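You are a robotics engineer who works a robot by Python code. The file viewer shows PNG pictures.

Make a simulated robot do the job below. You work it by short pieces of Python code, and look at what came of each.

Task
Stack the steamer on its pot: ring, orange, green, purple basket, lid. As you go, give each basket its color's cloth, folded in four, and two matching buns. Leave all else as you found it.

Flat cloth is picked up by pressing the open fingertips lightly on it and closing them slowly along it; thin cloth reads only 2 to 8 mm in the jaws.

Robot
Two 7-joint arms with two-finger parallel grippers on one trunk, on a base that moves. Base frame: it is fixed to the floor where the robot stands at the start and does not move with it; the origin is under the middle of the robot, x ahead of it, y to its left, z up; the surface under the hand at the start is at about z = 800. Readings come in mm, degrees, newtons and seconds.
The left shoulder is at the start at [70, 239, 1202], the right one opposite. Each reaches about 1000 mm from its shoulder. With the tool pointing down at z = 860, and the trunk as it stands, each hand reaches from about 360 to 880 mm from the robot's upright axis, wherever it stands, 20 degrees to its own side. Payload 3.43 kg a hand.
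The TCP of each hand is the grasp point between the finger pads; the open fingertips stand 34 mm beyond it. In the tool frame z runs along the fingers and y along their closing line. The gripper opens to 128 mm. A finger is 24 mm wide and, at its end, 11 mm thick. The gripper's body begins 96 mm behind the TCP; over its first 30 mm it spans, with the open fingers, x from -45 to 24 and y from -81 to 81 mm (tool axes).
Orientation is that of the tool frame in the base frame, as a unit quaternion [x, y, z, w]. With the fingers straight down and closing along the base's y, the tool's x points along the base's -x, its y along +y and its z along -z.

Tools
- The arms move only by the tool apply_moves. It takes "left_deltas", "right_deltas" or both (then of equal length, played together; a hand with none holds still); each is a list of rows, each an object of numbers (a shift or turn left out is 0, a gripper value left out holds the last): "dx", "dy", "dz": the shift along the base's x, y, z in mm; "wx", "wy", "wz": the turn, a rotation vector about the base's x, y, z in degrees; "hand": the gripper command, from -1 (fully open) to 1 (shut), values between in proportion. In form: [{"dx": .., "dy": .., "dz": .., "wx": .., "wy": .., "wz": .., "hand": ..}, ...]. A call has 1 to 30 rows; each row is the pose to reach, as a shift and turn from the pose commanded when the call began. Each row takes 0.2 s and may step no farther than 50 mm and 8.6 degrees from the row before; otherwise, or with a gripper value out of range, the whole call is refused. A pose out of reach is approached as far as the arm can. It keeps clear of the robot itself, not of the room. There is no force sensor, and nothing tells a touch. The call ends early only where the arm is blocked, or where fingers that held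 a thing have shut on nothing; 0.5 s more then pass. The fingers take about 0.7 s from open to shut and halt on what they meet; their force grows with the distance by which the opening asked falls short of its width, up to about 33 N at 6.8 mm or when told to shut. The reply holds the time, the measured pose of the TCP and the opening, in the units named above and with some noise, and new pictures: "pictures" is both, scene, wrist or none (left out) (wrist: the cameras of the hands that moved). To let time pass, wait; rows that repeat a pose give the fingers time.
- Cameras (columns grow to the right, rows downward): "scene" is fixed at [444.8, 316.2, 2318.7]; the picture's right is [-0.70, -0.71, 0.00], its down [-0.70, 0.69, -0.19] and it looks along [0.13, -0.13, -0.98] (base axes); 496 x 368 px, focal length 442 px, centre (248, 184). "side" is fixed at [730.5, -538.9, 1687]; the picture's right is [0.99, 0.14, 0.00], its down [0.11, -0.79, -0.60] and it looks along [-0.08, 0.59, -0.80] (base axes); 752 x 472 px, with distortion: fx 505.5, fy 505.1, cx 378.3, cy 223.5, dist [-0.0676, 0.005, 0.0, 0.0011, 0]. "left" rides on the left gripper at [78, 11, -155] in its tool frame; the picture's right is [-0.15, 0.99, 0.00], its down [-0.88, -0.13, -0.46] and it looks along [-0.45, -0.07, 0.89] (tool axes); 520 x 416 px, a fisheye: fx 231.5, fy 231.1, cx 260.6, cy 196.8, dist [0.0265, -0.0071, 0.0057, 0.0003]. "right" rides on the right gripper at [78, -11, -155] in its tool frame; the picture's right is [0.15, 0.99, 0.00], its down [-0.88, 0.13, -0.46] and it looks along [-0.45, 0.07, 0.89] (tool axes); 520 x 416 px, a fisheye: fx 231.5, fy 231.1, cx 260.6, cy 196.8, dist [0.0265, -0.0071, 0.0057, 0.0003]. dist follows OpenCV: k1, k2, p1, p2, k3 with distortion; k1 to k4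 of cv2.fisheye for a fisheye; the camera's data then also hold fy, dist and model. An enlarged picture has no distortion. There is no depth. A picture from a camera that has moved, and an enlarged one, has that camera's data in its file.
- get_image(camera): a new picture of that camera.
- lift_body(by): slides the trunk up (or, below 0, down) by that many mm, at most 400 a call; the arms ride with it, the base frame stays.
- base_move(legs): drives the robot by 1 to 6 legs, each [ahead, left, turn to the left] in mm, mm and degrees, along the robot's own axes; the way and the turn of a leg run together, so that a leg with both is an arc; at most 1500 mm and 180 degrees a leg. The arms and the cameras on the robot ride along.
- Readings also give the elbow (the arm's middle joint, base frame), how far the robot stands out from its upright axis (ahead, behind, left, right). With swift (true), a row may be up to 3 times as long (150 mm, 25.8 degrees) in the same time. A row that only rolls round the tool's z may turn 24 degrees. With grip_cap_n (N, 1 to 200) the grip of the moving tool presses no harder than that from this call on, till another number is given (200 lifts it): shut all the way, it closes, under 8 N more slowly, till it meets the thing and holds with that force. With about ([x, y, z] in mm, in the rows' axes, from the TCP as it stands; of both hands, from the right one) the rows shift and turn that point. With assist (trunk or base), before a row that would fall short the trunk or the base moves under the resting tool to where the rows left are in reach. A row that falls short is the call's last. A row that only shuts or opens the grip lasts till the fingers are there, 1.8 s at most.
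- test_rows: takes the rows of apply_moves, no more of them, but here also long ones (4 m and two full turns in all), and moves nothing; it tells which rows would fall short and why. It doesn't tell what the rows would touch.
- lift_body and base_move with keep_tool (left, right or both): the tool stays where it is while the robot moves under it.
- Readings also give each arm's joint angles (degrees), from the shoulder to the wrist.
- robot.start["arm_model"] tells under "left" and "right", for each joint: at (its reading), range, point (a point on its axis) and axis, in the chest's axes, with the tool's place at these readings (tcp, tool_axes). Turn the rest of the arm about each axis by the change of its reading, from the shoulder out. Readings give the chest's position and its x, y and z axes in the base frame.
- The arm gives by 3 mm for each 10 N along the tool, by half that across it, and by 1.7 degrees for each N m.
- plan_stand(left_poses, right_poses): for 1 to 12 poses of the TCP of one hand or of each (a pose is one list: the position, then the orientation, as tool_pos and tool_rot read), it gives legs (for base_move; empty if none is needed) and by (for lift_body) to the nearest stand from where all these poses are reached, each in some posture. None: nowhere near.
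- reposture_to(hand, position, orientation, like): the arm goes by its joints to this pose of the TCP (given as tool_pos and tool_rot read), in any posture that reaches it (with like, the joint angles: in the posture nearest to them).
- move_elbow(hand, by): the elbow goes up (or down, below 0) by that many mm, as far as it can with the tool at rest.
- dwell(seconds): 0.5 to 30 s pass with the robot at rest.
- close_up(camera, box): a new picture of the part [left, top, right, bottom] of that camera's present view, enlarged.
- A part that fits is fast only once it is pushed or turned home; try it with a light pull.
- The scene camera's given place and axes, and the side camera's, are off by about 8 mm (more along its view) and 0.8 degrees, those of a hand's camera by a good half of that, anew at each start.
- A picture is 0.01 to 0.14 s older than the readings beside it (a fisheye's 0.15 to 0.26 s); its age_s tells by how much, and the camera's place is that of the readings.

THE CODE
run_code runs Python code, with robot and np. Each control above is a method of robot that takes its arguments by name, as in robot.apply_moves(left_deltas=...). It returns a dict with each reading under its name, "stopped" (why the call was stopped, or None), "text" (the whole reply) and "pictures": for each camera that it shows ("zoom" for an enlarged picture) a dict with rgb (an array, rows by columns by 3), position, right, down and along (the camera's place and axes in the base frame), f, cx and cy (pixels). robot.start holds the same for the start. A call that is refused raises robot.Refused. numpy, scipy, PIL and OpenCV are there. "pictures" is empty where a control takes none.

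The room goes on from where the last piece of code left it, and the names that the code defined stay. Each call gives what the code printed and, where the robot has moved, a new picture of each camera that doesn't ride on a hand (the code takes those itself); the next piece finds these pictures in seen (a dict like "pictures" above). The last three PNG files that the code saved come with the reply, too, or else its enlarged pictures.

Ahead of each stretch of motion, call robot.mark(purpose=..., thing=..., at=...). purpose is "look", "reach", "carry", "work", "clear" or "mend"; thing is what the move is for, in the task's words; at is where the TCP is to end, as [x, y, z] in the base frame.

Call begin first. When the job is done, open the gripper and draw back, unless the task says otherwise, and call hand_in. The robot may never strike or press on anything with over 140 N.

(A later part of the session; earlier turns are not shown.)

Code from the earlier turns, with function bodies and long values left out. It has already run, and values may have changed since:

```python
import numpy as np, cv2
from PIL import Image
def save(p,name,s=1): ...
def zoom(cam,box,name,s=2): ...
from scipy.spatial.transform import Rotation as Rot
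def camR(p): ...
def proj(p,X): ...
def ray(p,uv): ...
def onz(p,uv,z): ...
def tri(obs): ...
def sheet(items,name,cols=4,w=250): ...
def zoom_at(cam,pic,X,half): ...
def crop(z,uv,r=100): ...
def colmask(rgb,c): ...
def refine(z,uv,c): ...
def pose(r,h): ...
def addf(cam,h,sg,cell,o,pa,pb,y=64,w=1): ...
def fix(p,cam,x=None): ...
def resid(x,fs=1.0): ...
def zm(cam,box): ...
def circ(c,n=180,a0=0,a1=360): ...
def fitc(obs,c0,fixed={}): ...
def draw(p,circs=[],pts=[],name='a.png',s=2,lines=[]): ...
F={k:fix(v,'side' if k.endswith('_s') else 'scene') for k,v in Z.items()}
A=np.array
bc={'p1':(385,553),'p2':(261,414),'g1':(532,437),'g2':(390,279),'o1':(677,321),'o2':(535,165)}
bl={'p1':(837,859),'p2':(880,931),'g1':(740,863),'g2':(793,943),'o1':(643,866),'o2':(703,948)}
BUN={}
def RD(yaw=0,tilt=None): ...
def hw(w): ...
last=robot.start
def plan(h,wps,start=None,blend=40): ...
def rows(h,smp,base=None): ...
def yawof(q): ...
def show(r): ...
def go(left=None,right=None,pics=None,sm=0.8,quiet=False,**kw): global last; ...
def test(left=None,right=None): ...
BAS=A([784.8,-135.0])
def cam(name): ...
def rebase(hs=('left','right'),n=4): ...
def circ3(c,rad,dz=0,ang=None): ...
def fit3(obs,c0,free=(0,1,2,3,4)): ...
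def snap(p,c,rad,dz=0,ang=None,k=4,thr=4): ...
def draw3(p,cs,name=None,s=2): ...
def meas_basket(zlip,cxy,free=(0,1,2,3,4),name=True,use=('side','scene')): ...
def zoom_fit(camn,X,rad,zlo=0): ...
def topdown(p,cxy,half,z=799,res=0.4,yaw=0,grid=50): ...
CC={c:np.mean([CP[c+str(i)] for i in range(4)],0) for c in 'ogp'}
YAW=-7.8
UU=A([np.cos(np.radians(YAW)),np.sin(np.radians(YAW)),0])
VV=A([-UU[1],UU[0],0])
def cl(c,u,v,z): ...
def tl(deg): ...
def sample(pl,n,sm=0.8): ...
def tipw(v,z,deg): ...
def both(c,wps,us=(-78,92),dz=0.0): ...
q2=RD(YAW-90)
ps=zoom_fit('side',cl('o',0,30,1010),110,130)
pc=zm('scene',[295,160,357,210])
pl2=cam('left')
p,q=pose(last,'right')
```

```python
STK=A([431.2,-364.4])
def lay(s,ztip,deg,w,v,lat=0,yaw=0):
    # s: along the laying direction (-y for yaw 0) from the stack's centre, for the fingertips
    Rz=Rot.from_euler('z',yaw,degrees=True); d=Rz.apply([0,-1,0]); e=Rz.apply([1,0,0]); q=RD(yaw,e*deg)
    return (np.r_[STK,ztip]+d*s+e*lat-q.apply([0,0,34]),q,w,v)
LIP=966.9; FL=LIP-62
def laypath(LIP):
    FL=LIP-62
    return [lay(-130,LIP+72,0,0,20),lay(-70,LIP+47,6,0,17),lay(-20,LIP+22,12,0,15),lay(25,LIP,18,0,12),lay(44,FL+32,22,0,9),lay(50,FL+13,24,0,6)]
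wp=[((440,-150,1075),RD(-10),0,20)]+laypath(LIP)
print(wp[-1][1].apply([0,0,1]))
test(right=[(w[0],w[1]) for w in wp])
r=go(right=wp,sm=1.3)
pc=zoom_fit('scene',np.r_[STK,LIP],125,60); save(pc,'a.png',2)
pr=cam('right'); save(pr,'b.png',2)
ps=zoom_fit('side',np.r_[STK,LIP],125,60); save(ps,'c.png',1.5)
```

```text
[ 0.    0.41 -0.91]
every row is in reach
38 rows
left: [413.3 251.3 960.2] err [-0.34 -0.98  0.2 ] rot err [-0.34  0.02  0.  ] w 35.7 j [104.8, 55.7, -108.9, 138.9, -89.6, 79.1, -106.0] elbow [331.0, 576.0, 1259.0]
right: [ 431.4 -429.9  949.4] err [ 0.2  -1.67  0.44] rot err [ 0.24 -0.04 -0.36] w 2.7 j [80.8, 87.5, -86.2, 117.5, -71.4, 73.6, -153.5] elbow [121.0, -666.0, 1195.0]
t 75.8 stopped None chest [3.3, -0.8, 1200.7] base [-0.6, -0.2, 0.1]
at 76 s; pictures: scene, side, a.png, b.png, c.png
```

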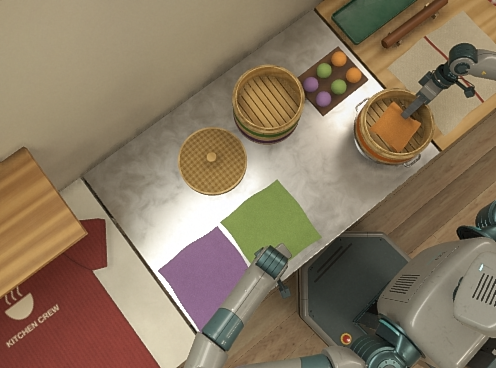

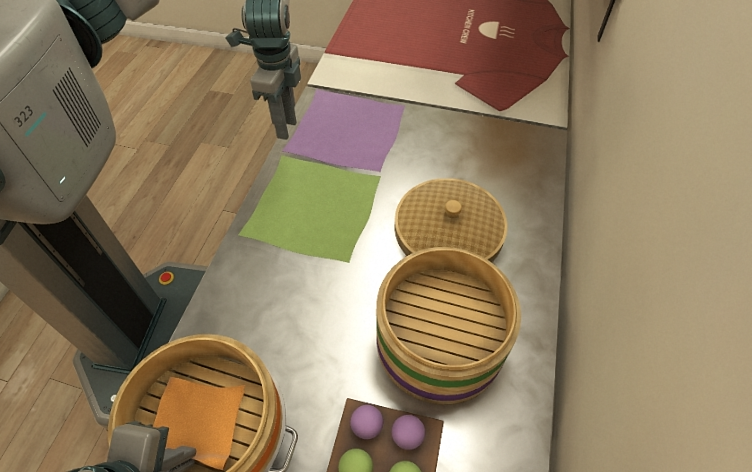

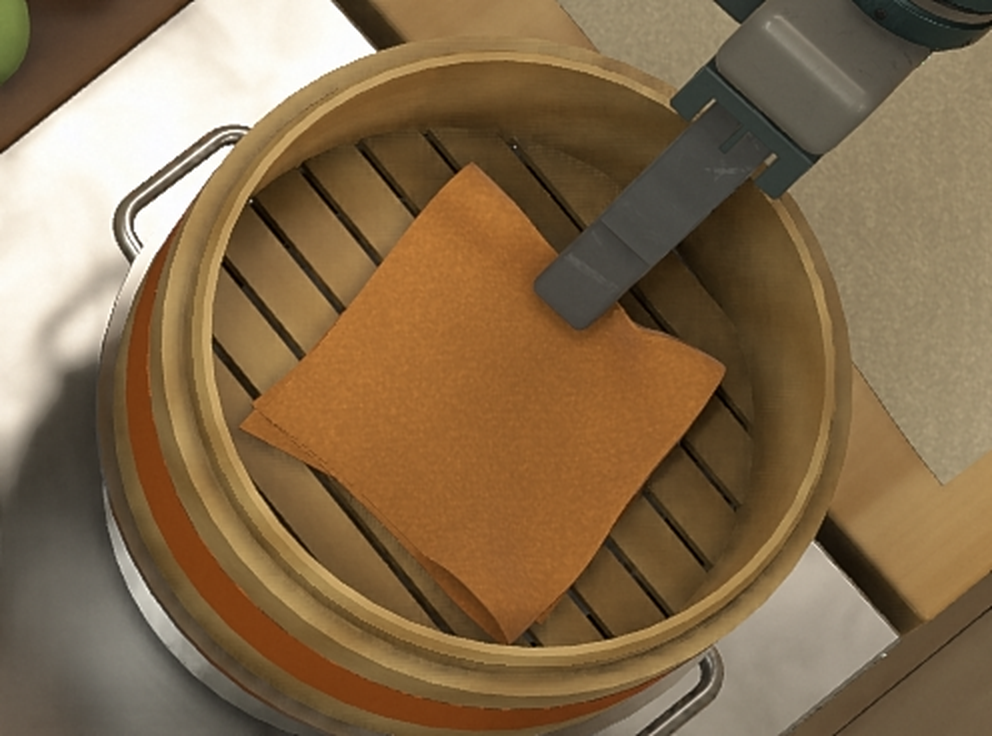

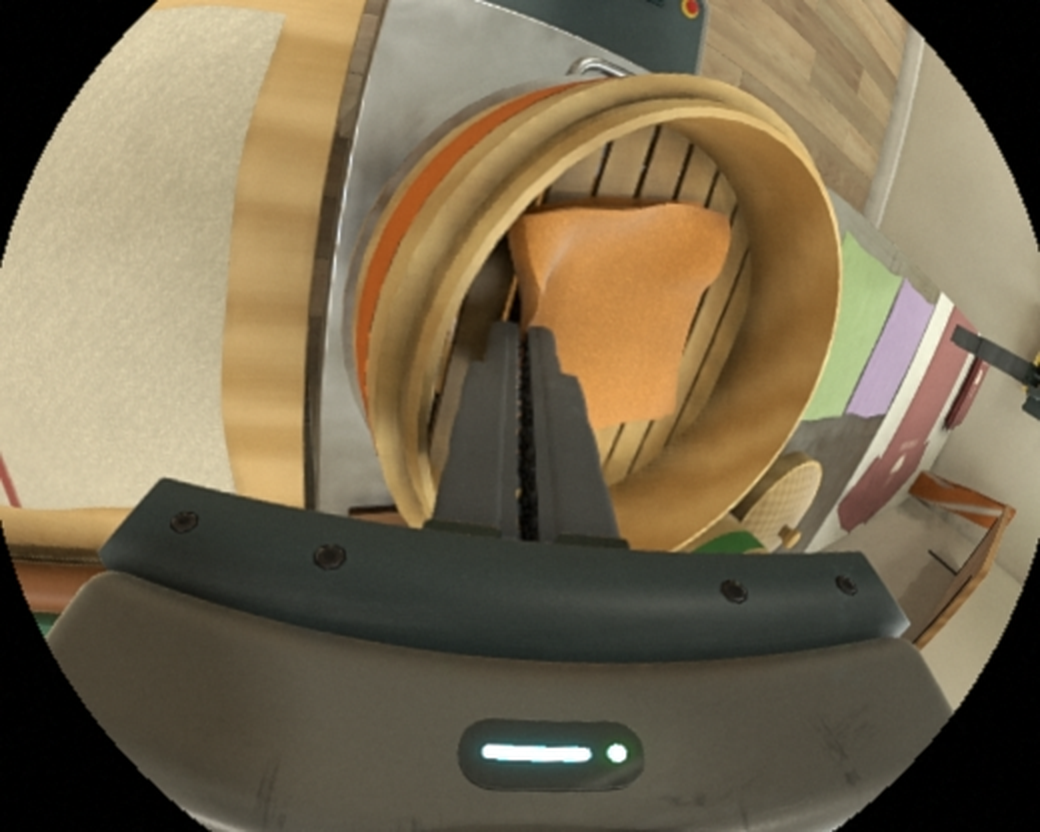

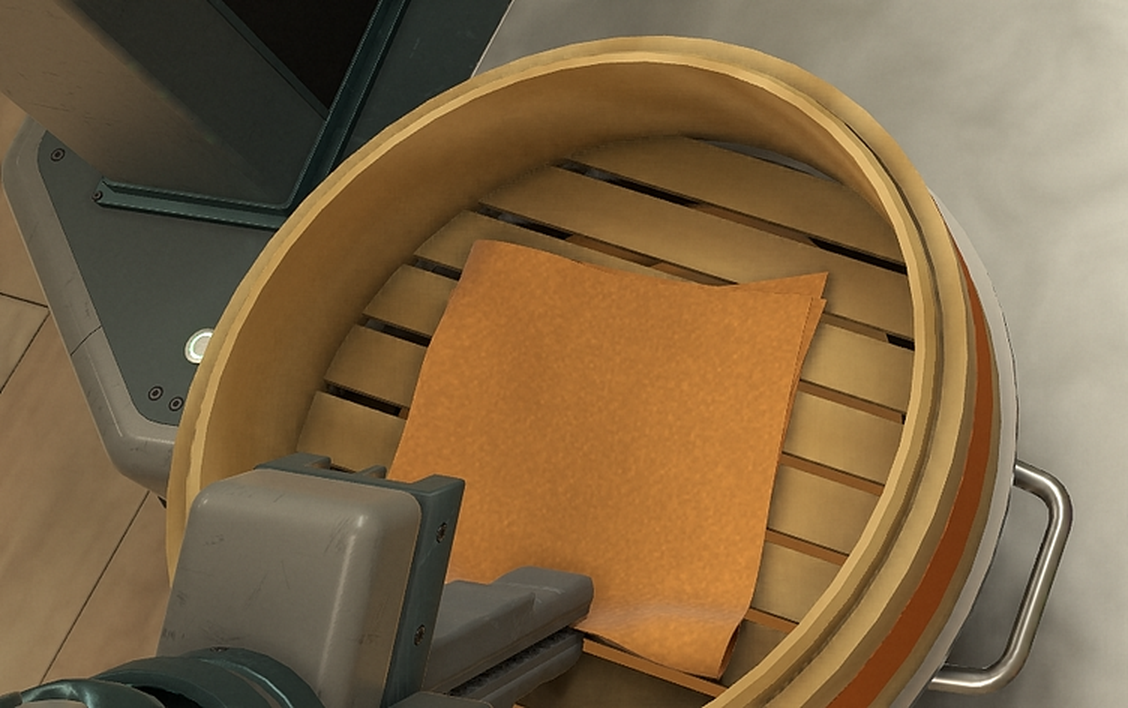

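```python
robot.mark(purpose='clear',thing='orange cloth',at=list(lay(70,LIP+25,16,0,0)[0]))
r=go(right=[lay(50,FL+13,23,13,-1.5),lay(50,FL+13,23,13,-1),lay(60,FL+36,22,13,9),lay(68,LIP+22,15,24,20)],quiet=True)
QB=RD(YAW-45)
robot.mark(purpose='reach',thing='orange bun',at=[658.4,-450.4,845])
r=go(right=[((590,-450,1030),RD(-40),70,34),((655,-450.4,960),QB,72,34),((658.4,-450.4,900),QB,72,25)],sm=1.5)
pc=zoom_fit('scene',np.r_[STK,LIP],125,60); save(pc,'a.png',2)
pr=cam('right'); draw(pr,[np.r_[b,27.4] for b in BUN.values()],name='b.png')
ps=zoom_fit('side',np.r_[STK,LIP],125,60); save(ps,'c.png',1.5)
```

```text
13 rows
left: [413.4 251.6 960.2] err [-0.24 -0.68  0.2 ] rot err [-0.34  0.02  0.  ] w 35.7 j [105.0, 55.8, -108.8, 139.2, -89.4, 79.2, -105.9] elbow [330.0, 576.0, 1259.0]
right: [ 658.7 -450.8  900.3] err [ 0.3 -0.4  0.3] rot err [-0.1   0.05 -0.28] w 71.7 j [83.8, 55.0, -89.6, 81.7, -93.0, 84.8, -100.2] elbow [341.0, -572.0, 1171.0]
t 81.3 stopped None chest [4.6, -0.5, 1199.7] base [-0.6, -0.2, 0.1]
at 81 s; pictures: scene, side, a.png, b.png, c.png
```

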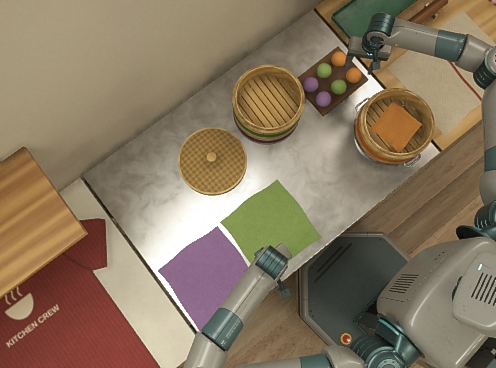

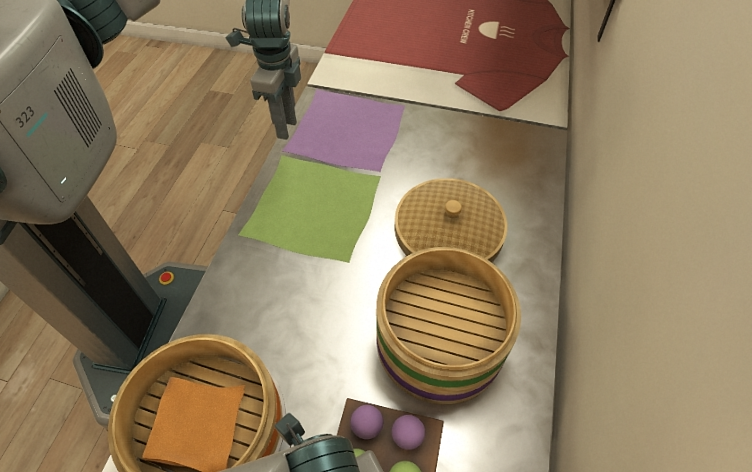

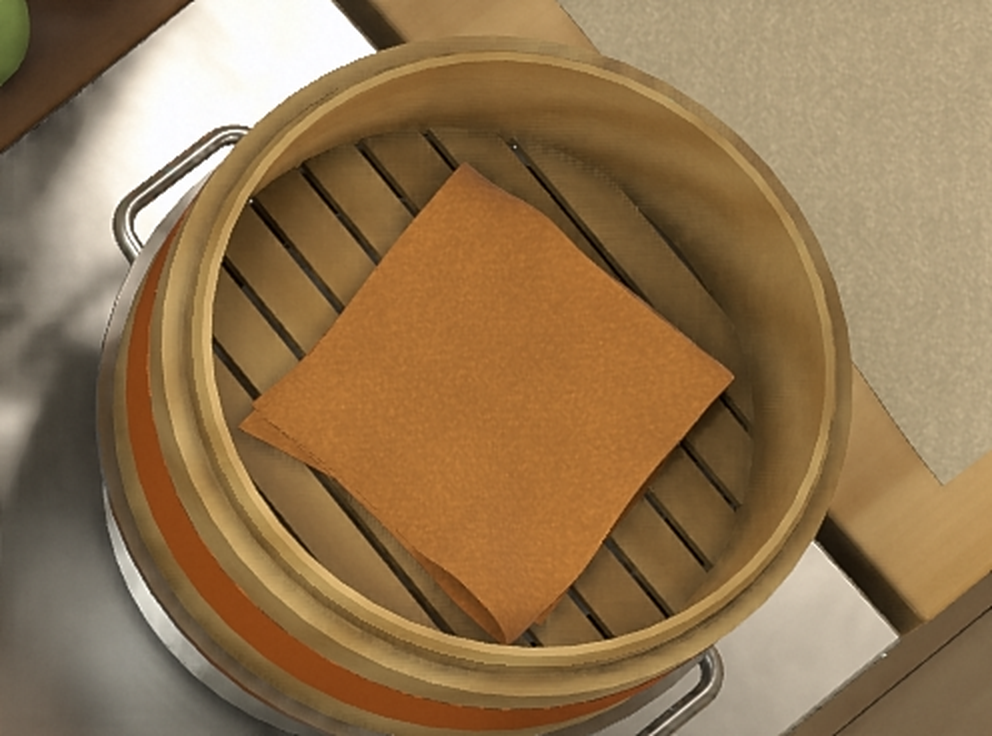

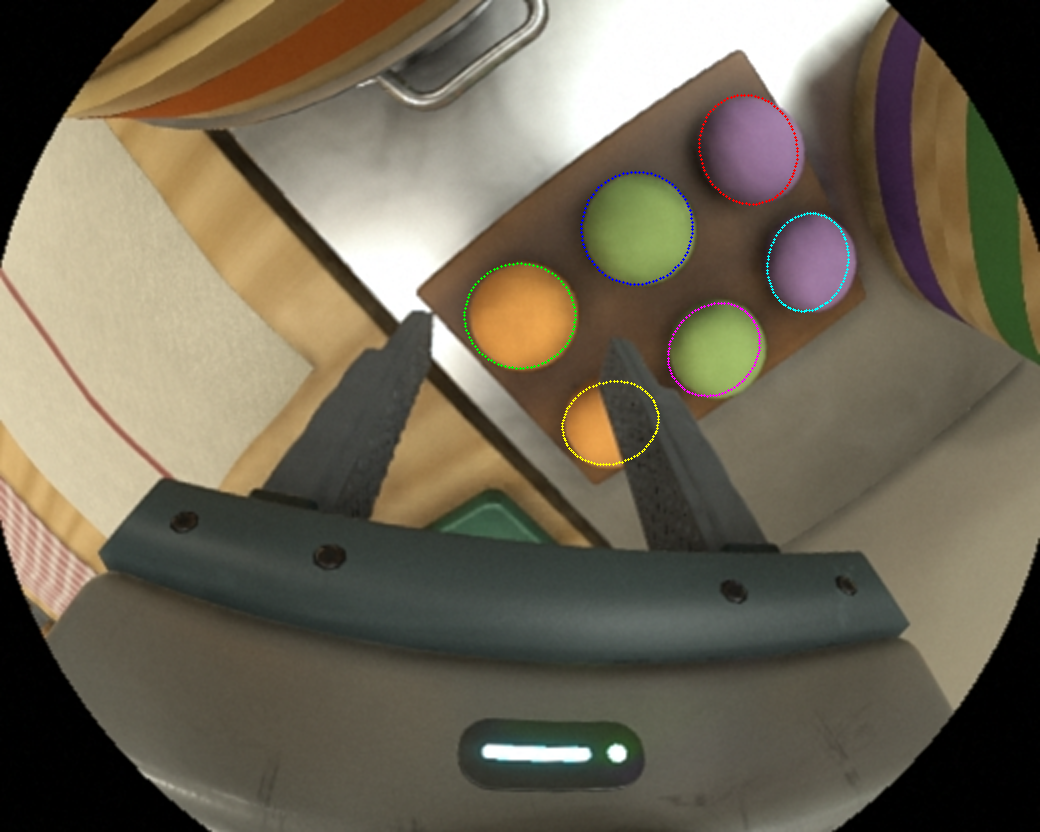

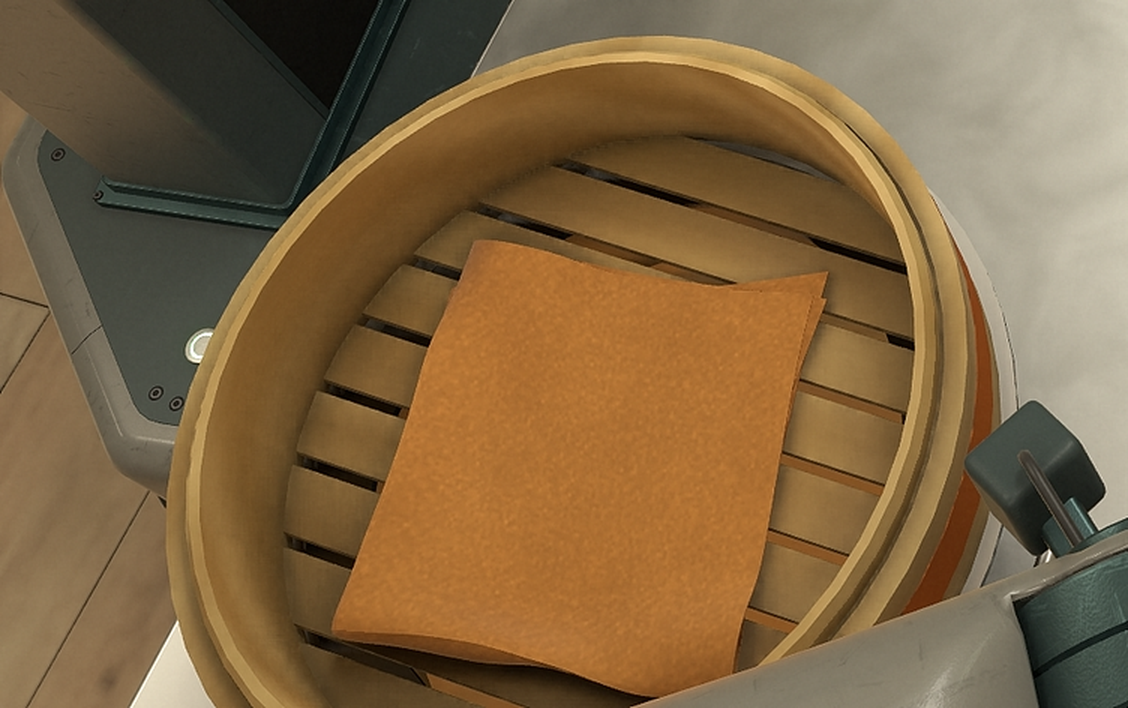

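```python
for a,b in [((740,51),(381,712)),((418,292),(820,365)),((596,483),(525,43))]: print(tri([(pr,A(a)/2),(F['bun_c'],A(b)/2)]))
for k,a in {'o1':(522,315),'g1':(639,227),'p1':(752,149),'g2':(718,348),'p2':(812,261)}.items(): print(k,tri([(pr,A(a)/2),(F['bun_c'],A(bc[k])/2),(F['pot_l'],A(bl[k])/2)]))
z=zm('right',[340,40,460,170]); save(z,'a.png',1.5)
print(onz(pc,A([(462,163),(733,377),(510,642),(245,420)])/2,912))
```

```text
[ 634.27 -268.82  805.83]
[ 612.58 -480.36  814.32]
[ 779.16 -500.24  805.94]
o1 [ 657.86 -448.94  826.78]
g1 [ 665.1  -377.87  825.83]
p1 [ 672.78 -307.09  824.22]
g2 [ 744.66 -385.74  824.85]
p2 [ 742.43 -313.04  824.26]
[[ 491.26 -429.71  912.  ]
 [ 370.12 -438.41  912.  ]
 [ 361.17 -309.16  912.  ]
 [ 481.12 -303.01  912.  ]]
at 81 s; pictures: a.png
```

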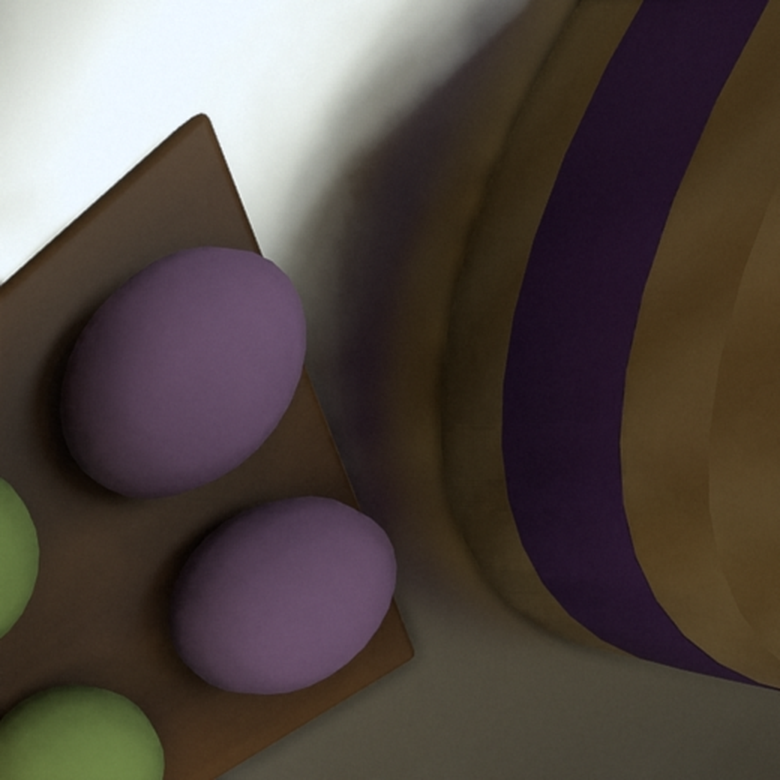

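```python
BUN.update({'o1':A([658,-449.3,826]),'g1':A([665.2,-378,826]),'p1':A([672.8,-307.1,826]),'g2':A([745,-386.2,826]),'p2':A([742.6,-313.3,826]),'o2':A([738.5,-457.2,826])})
def bun_grip(k,q=None):
    q=q or QB; b=BUN[k]
    go(right=[((b[0],b[1],870),q,72,20),((b[0],b[1],848),q,72,11)],quiet=True)
    r=go(right=[(None,None,0,-0.3),(None,None,0,-3)],grip_cap_n=8,quiet=True); print('grip',r['right_gripper_width'],r['stopped']); return r
r=bun_grip('o1')
EX=QB.apply([1,0,0]); CEN=A([428,-368,0.])
t1=CEN+31*EX; t2=CEN-31*EX
robot.mark(purpose='carry',thing='orange bun',at=[t1[0],t1[1],952])
r=go(right=[((658,-449,880),QB,0,16),((640,-443,1010),QB,0,34),((570,-415,1035),QB,0,34),((t1[0]+15,t1[1]-6,1030),QB,0,34),((t1[0],t1[1],985),QB,0,22),((t1[0],t1[1],952),QB,0,10)],sm=1.3)
pr=cam('right'); save(pr,'b.png',2)
ps=zoom_fit('side',np.r_[STK,LIP],125,60); save(ps,'c.png',1.5)
```

```text
grip 46.5 None
20 rows
left: [413.3 251.6 960.2] err [-0.34 -0.68  0.2 ] rot err [-0.34  0.02  0.  ] w 35.7 j [104.7, 55.7, -108.9, 139.0, -89.7, 79.1, -105.9] elbow [331.0, 576.0, 1259.0]
right: [ 409.  -343.8  951.9] err [-0.26 -0.49 -0.1 ] rot err [ 0.05  0.1  -0.28] w 44.4 j [87.8, 71.7, -89.8, 137.0, -92.0, 89.1, -61.6] elbow [236.0, -636.0, 1196.0]
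t 90.3 stopped None chest [3.6, -0.4, 1201.5] base [-0.6, -0.2, 0.1]
at 90 s; pictures: scene, side, b.png, c.png
```

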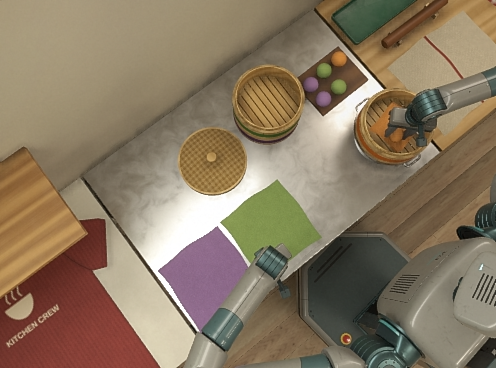

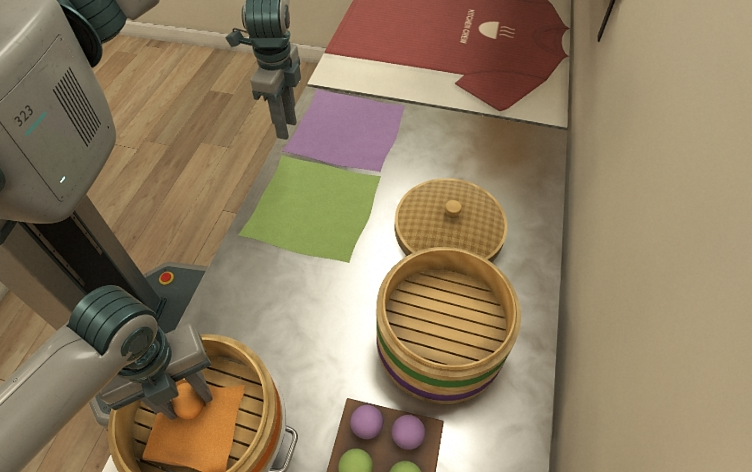

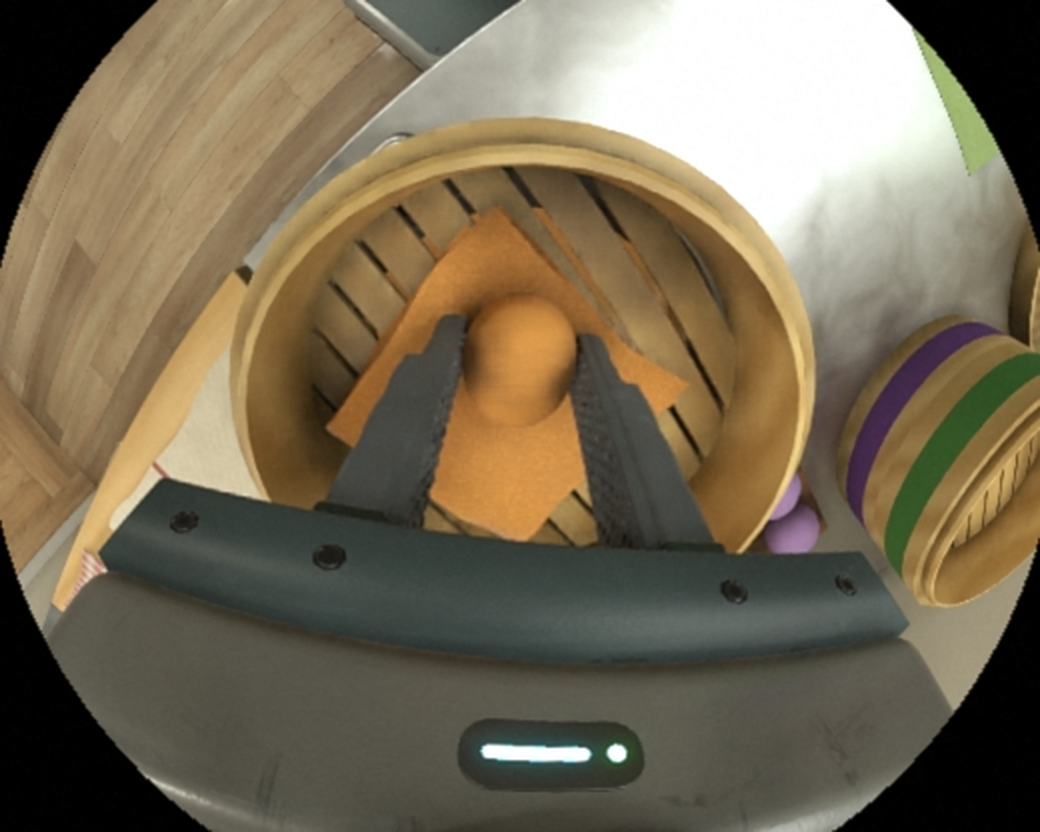

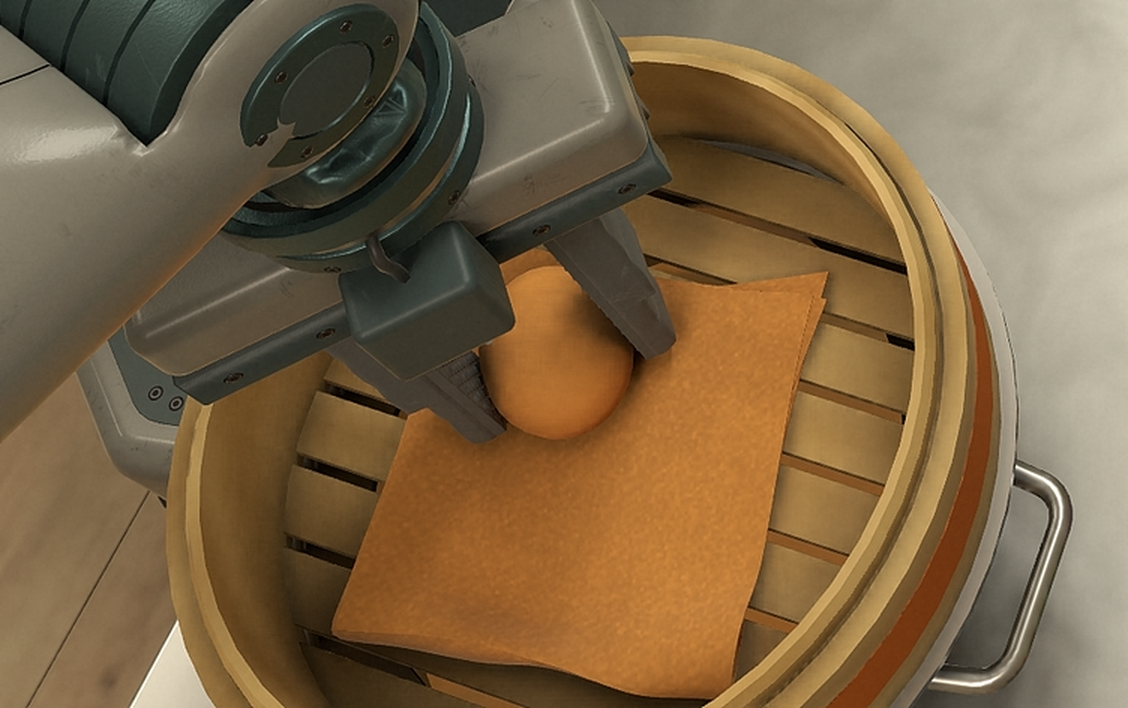

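```python
robot.mark(purpose='clear',thing='orange bun',at=[t1[0],t1[1],1030])
r=go(right=[((t1[0],t1[1],951),QB,66,-1),(None,None,66,-2),((t1[0],t1[1],975),QB,68,14),((t1[0]+10,t1[1]-3,1025),QB,72,28)],quiet=True)
b=BUN['o2']; robot.mark(purpose='reach',thing='orange bun',at=[b[0],b[1],848])
r=go(right=[((600,-410,1030),QB,72,40),((b[0]-8,b[1]+2,960),QB,72,38),((b[0],b[1],885),QB,72,25)],sm=1.4)
pr=cam('right'); draw(pr,[np.r_[b,27.4]],name='b.png')
ps=zoom_fit('side',np.r_[STK,LIP],125,60); save(ps,'c.png',1.5)
pc=zoom_fit('scene',np.r_[STK,LIP],125,60); save(pc,'a.png',2)
```

```text
14 rows
left: [413.3 251.8 960.2] err [-0.34 -0.48  0.2 ] rot err [-0.34  0.02  0.  ] w 35.7 j [104.8, 55.8, -108.9, 139.2, -89.7, 79.1, -105.8] elbow [330.0, 576.0, 1259.0]
right: [ 738.7 -458.1  885.4] err [ 0.2 -0.9  0.4] rot err [ 0.15 -0.2  -0.28] w 72.3 j [82.7, 43.4, -88.4, 57.8, -92.7, 83.8, -112.5] elbow [401.0, -510.0, 1160.0]
t 95.9 stopped None chest [4.8, -0.3, 1201.2] base [-0.6, -0.2, 0.1]
at 96 s; pictures: scene, side, b.png, c.png, a.png
```

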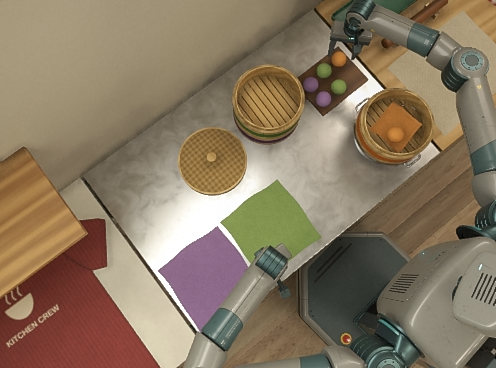

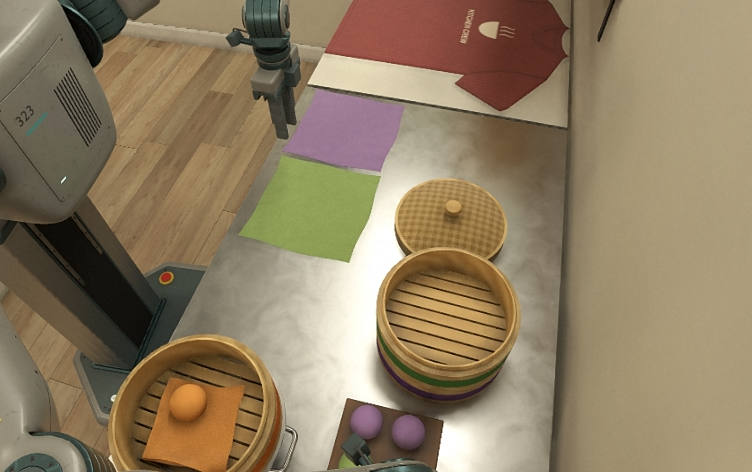

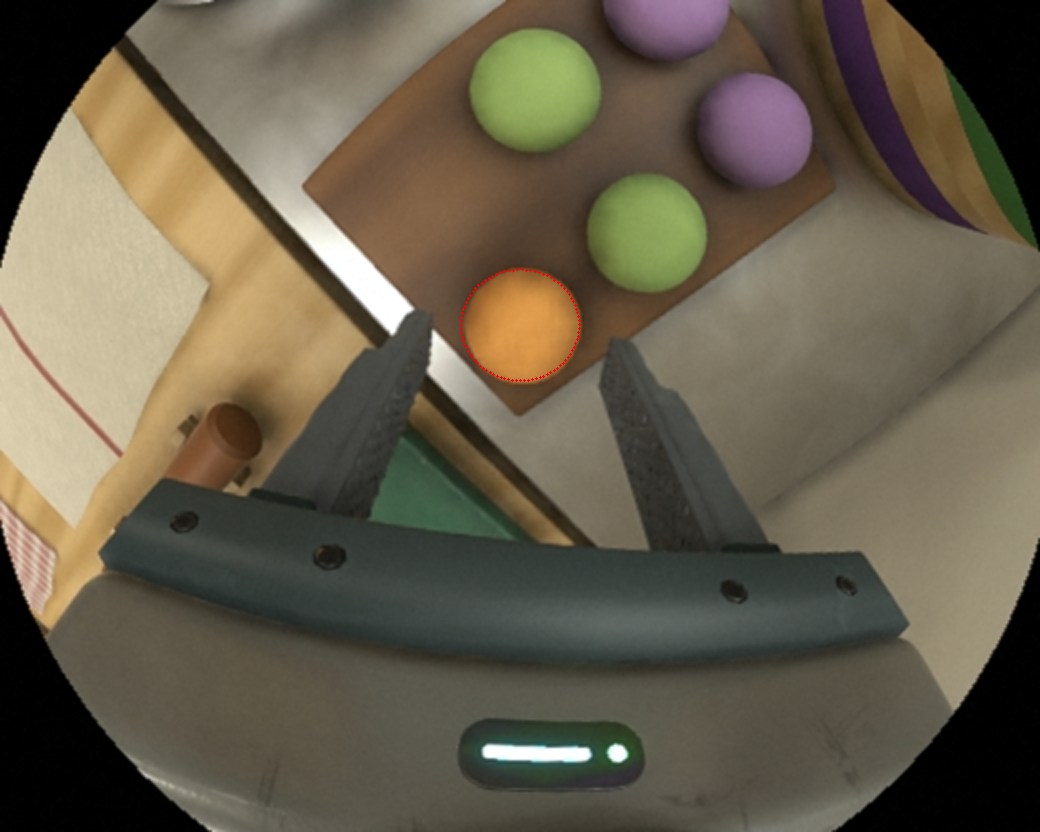

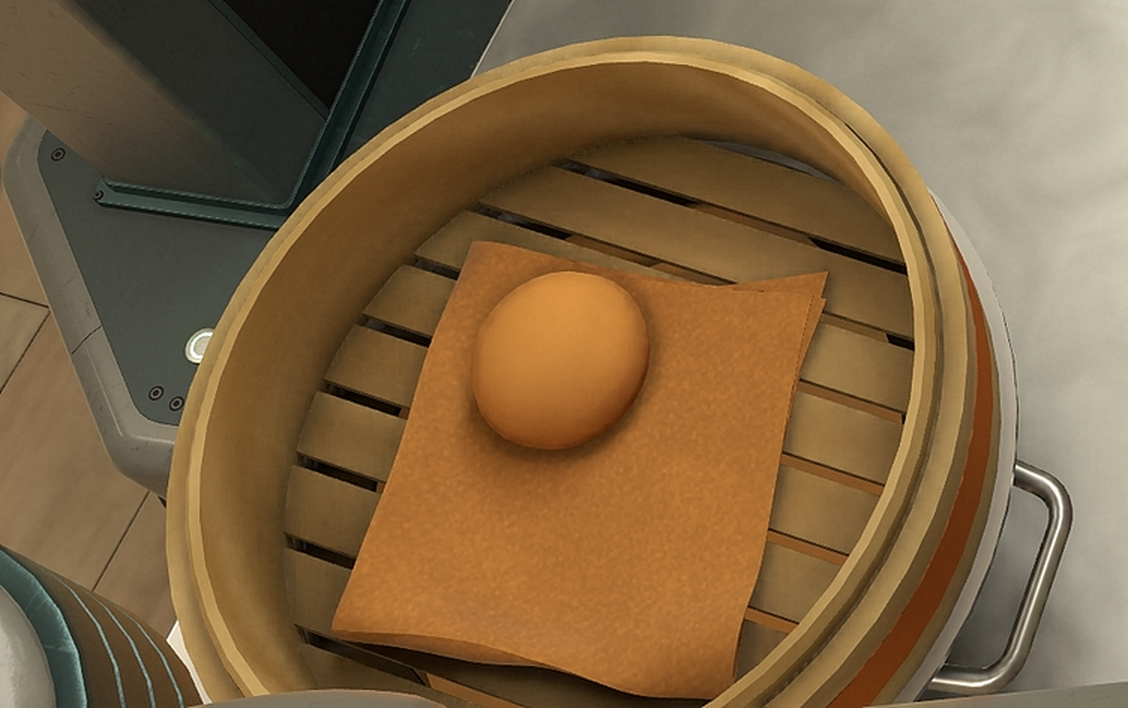

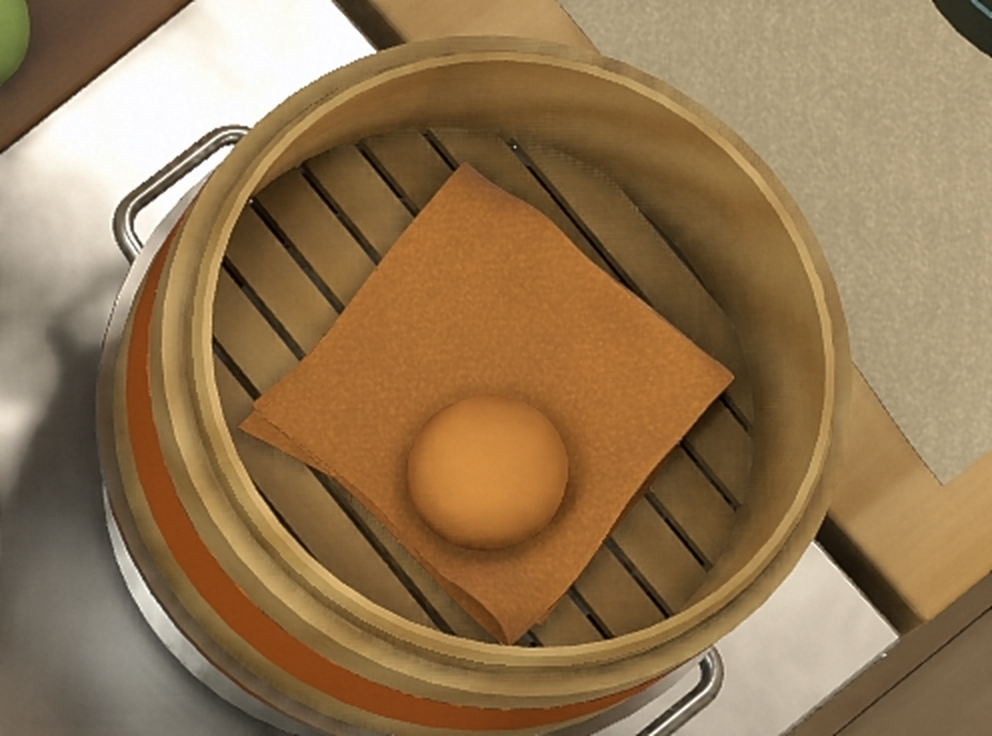

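```python
def bun_grip(k,q=None):
    q=q or QB; b=BUN[k]
    go(right=[((b[0],b[1],868),q,72,20),((b[0],b[1],848),q,72,11)],quiet=True)
    r=go(right=[(None,None,0,-0.3),(None,None,0,-2)],grip_cap_n=5,quiet=True); print('grip',r['right_gripper_width'],r['stopped']); return r
def bun_carry(k,t,LIP,thing):
    b=BUN[k]; zt=LIP-16; top=LIP+66; d=(t[:2]-b[:2]); d/=np.linalg.norm(d)
    robot.mark(purpose='carry',thing=thing,at=[t[0],t[1],zt])
    edge=STK-d*175
    return go(right=[((b[0],b[1],880),QB,0,16),((*(b[:2]+d*18),top-35),QB,0,36),((*edge,top),QB,0,36),((*(t[:2]-d*15),top-4),QB,0,34),((t[0],t[1],LIP+18),QB,0,22),((t[0],t[1],zt),QB,0,10)],sm=1.3)
r=bun_grip('o2')
if 40<r['right_gripper_width']<58:
    r=bun_carry('o2',t2,LIP,'orange bun')
pr=cam('right'); save(pr,'b.png',2)
```

```text
grip 48.0 None
20 rows
left: [413.3 251.4 960.2] err [-0.34 -0.88  0.2 ] rot err [-0.34  0.02  0.  ] w 35.7 j [104.9, 55.8, -108.8, 139.0, -89.4, 79.2, -106.0] elbow [330.0, 576.0, 1259.0]
right: [ 446.7 -393.3  950.7] err [-0.04 -0.61 -0.2 ] rot err [ 0.    0.   -0.18] w 46.8 j [87.3, 74.4, -88.9, 127.8, -91.7, 89.2, -73.6] elbow [216.0, -643.0, 1194.0]
t 104.5 stopped None chest [3.7, -0.6, 1199.8] base [-0.6, -0.2, 0.1]
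at 104 s; pictures: scene, side, b.png
```

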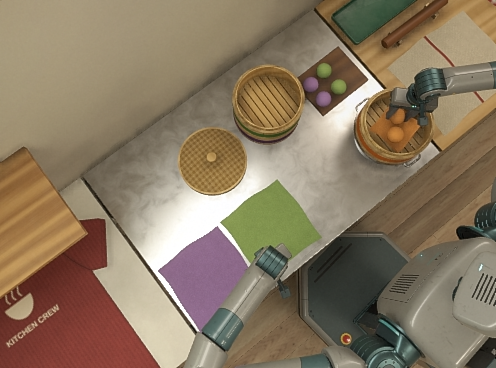

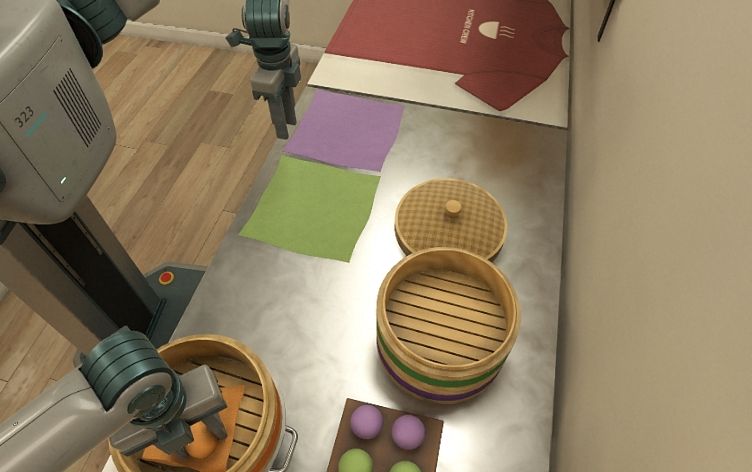

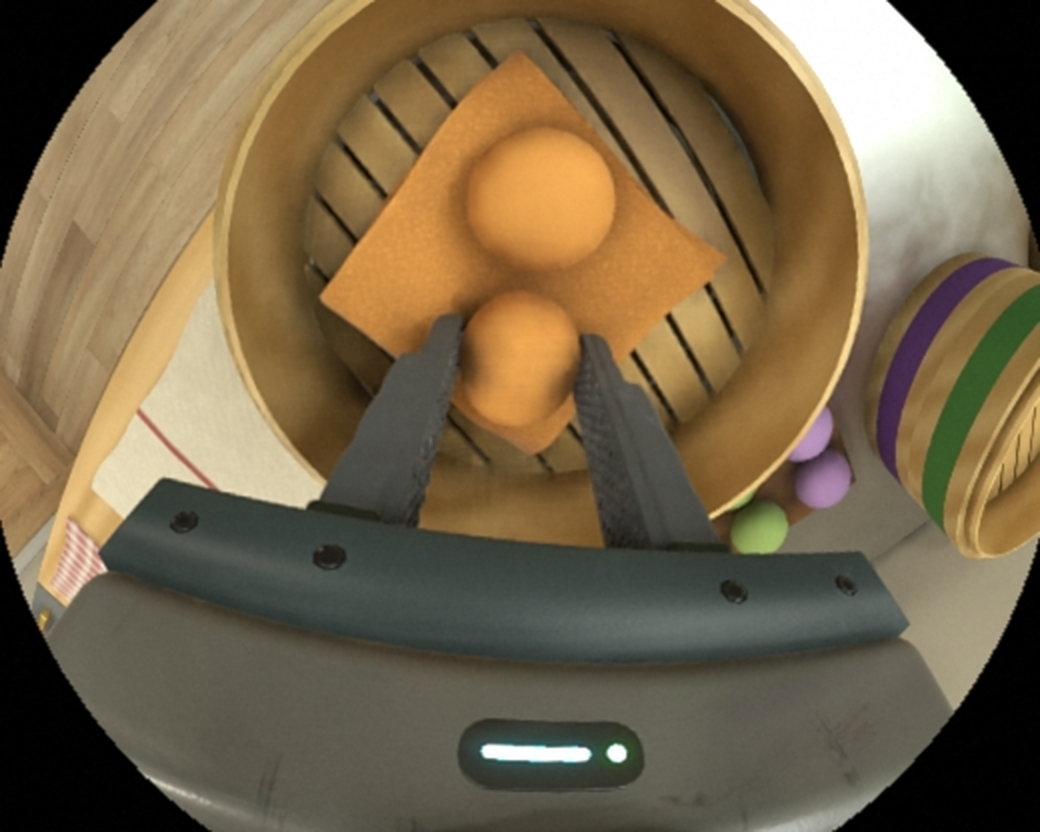

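```python
cg,_,_=meas_basket(944.5,BAS,free=(0,1,2))
def bun_release(t,LIP,thing):
    robot.mark(purpose='clear',thing=thing,at=[t[0],t[1],LIP+58])
    return go(right=[(None,None,66,-0.3),(None,None,66,-2.5),((t[0],t[1],LIP+8),QB,66,14),((t[0]+10,t[1]-3,LIP+58),QB,66,28)],quiet=True)
bun_release(t2,LIP,'orange bun')
G=A([cg[0]+0.5,cg[1]-108.8,cg[2]-9]); robot.mark(purpose='reach',thing='green basket',at=list(G))
r=go(right=[((620,-310,1035),RD(-25),44,40),((G[0]-6,G[1]-3,1015),RD(0),42,36),((G[0],G[1],990),RD(0),42,18)],sm=1.4,grip_cap_n=200)
pr=cam('right'); draw3(pr,[(cg,104.6,0),(cg,118.8,-11.2)],'c.png',2)
pc=zoom_fit('scene',np.r_[STK,LIP],125,60); save(pc,'a.png',2)
```

```text
basket [ 784.83 -134.5   946.08    0.      0.  ] 0.17895708994843318
13 rows
left: [413.4 252.4 960. ] err [-0.24  0.12  0.  ] rot err [-0.34  0.02  0.  ] w 35.7 j [104.8, 55.8, -108.9, 139.3, -89.7, 79.2, -105.7] elbow [330.0, 577.0, 1259.0]
right: [ 785.  -244.   989.9] err [-0.33 -0.7  -0.1 ] rot err [ 0.    0.11 -0.46] w 42.3 j [91.0, 24.4, -86.8, 54.7, -91.4, 93.3, -149.2] elbow [474.0, -386.0, 1210.0]
t 110.7 stopped None chest [5.2, 0.6, 1201.1] base [-0.6, -0.2, 0.1]
at 111 s; pictures: scene, side, b.png, c.png, a.png
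```

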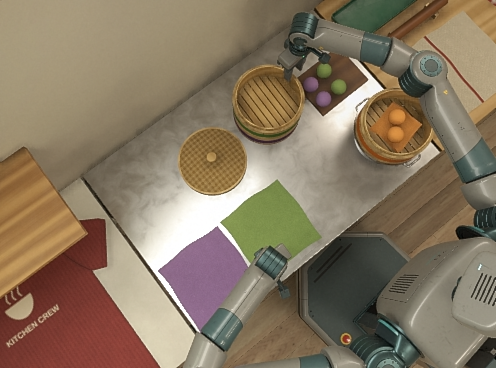

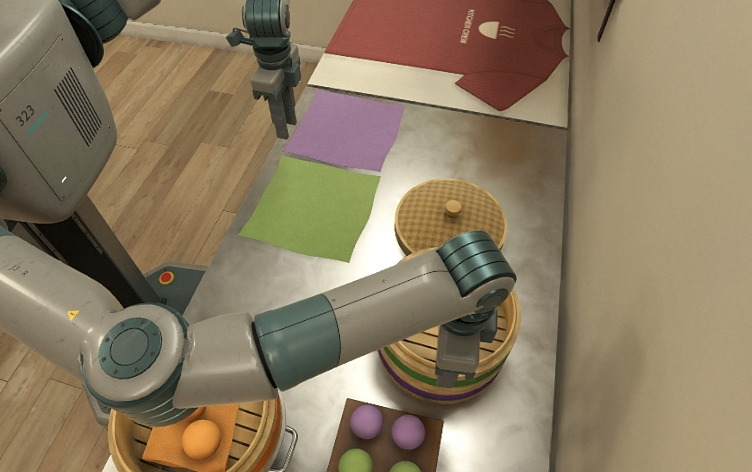

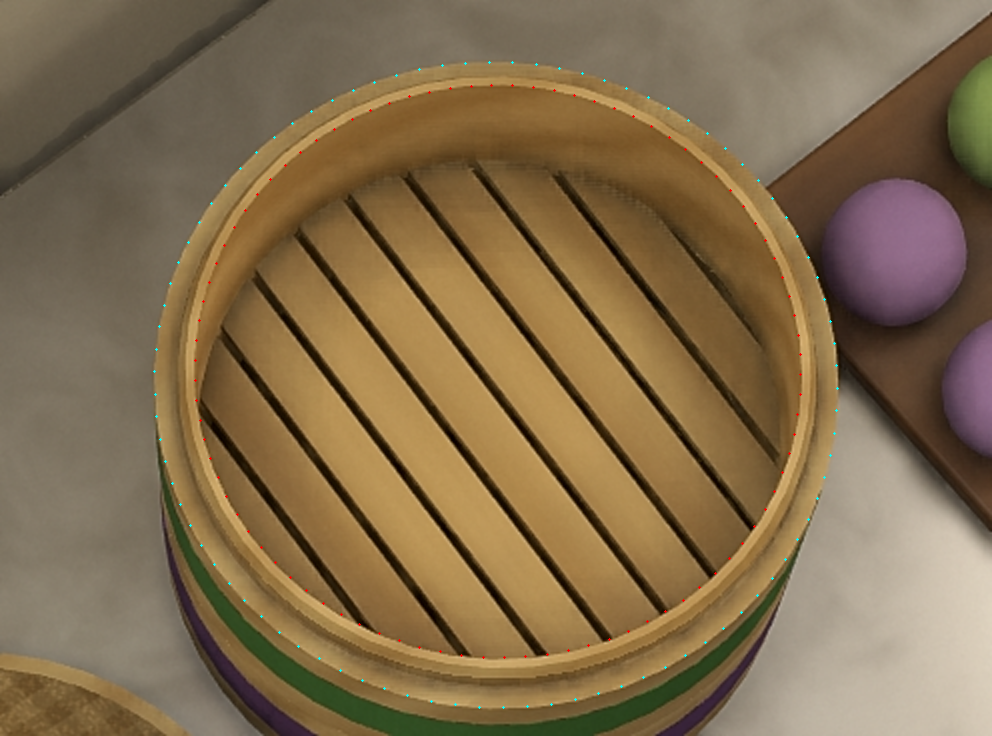

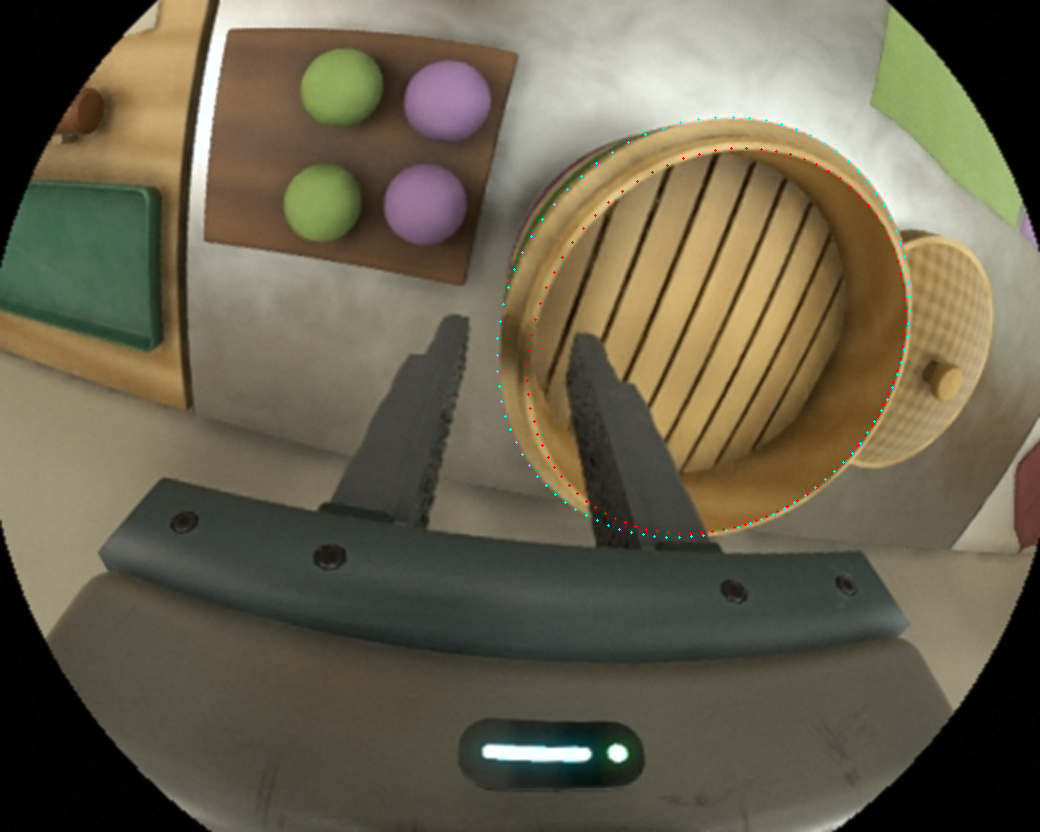

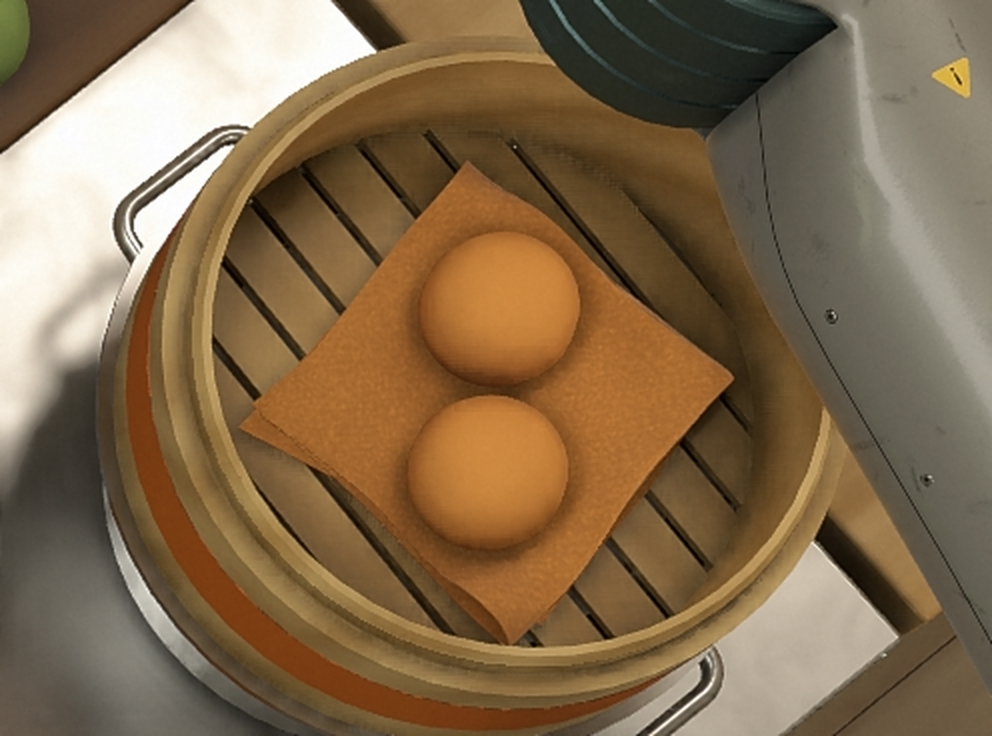

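```python
r=go(right=[((G[0],G[1],G[2]),RD(0),42,17),(None,None,42,-0.5),(None,None,14,-3),(None,None,0,-1.5)])
if 10<r['right_gripper_width']<17:
    robot.mark(purpose='carry',thing='green basket',at=[432.7,-474.4,1025])
    r=go(right=[((G[0],G[1],G[2]+16),RD(0),0,7),((775,-250,1020),RD(0),0,22),((690,-335,1075),RD(0),0,32),((480,-465,1072),RD(0),0,32),((432.7,-474.4,1050),RD(0),0,14)],sm=1.5)
    c,ps,pc=meas_basket(1059,STK)
```

```text
9 rows
left: [413.4 252.4 960. ] err [-0.24  0.12  0.  ] rot err [-0.34  0.02  0.  ] w 35.7 j [104.8, 55.8, -108.9, 139.2, -89.7, 79.2, -105.7] elbow [330.0, 576.0, 1259.0]
right: [ 785.  -243.9  937.3] err [-0.33 -0.6   0.22] rot err [ 0.   -0.11 -0.34] w 12.9 j [87.1, 24.5, -87.6, 55.1, -93.1, 89.1, -149.0] elbow [473.0, -387.0, 1182.0]
t 113.5 stopped None chest [5.2, 0.5, 1201.1] base [-0.6, -0.2, 0.1]
23 rows
left: [413.4 251.2 960.2] err [-0.24 -1.08  0.2 ] rot err [-0.34  0.02  0.  ] w 35.7 j [104.6, 55.7, -109.0, 139.0, -89.8, 79.1, -105.9] elbow [331.0, 576.0, 1260.0]
right: [ 432.8 -475.7 1050.3] err [ 0.1 -1.3  0.3] rot err [ 0.23  0.   -0.34] w 12.9 j [96.1, 82.8, -81.9, 121.5, -81.8, 101.4, -140.1] elbow [155.0, -660.0, 1216.0]
t 119.3 stopped None chest [3.6, -0.9, 1202.1] base [-0.6, -0.2, 0.1]
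basket [ 431.21 -365.54 1059.58    0.26    0.21] 0.176469928475548
at 119 s; pictures: scene, side, a.png, b.png
```

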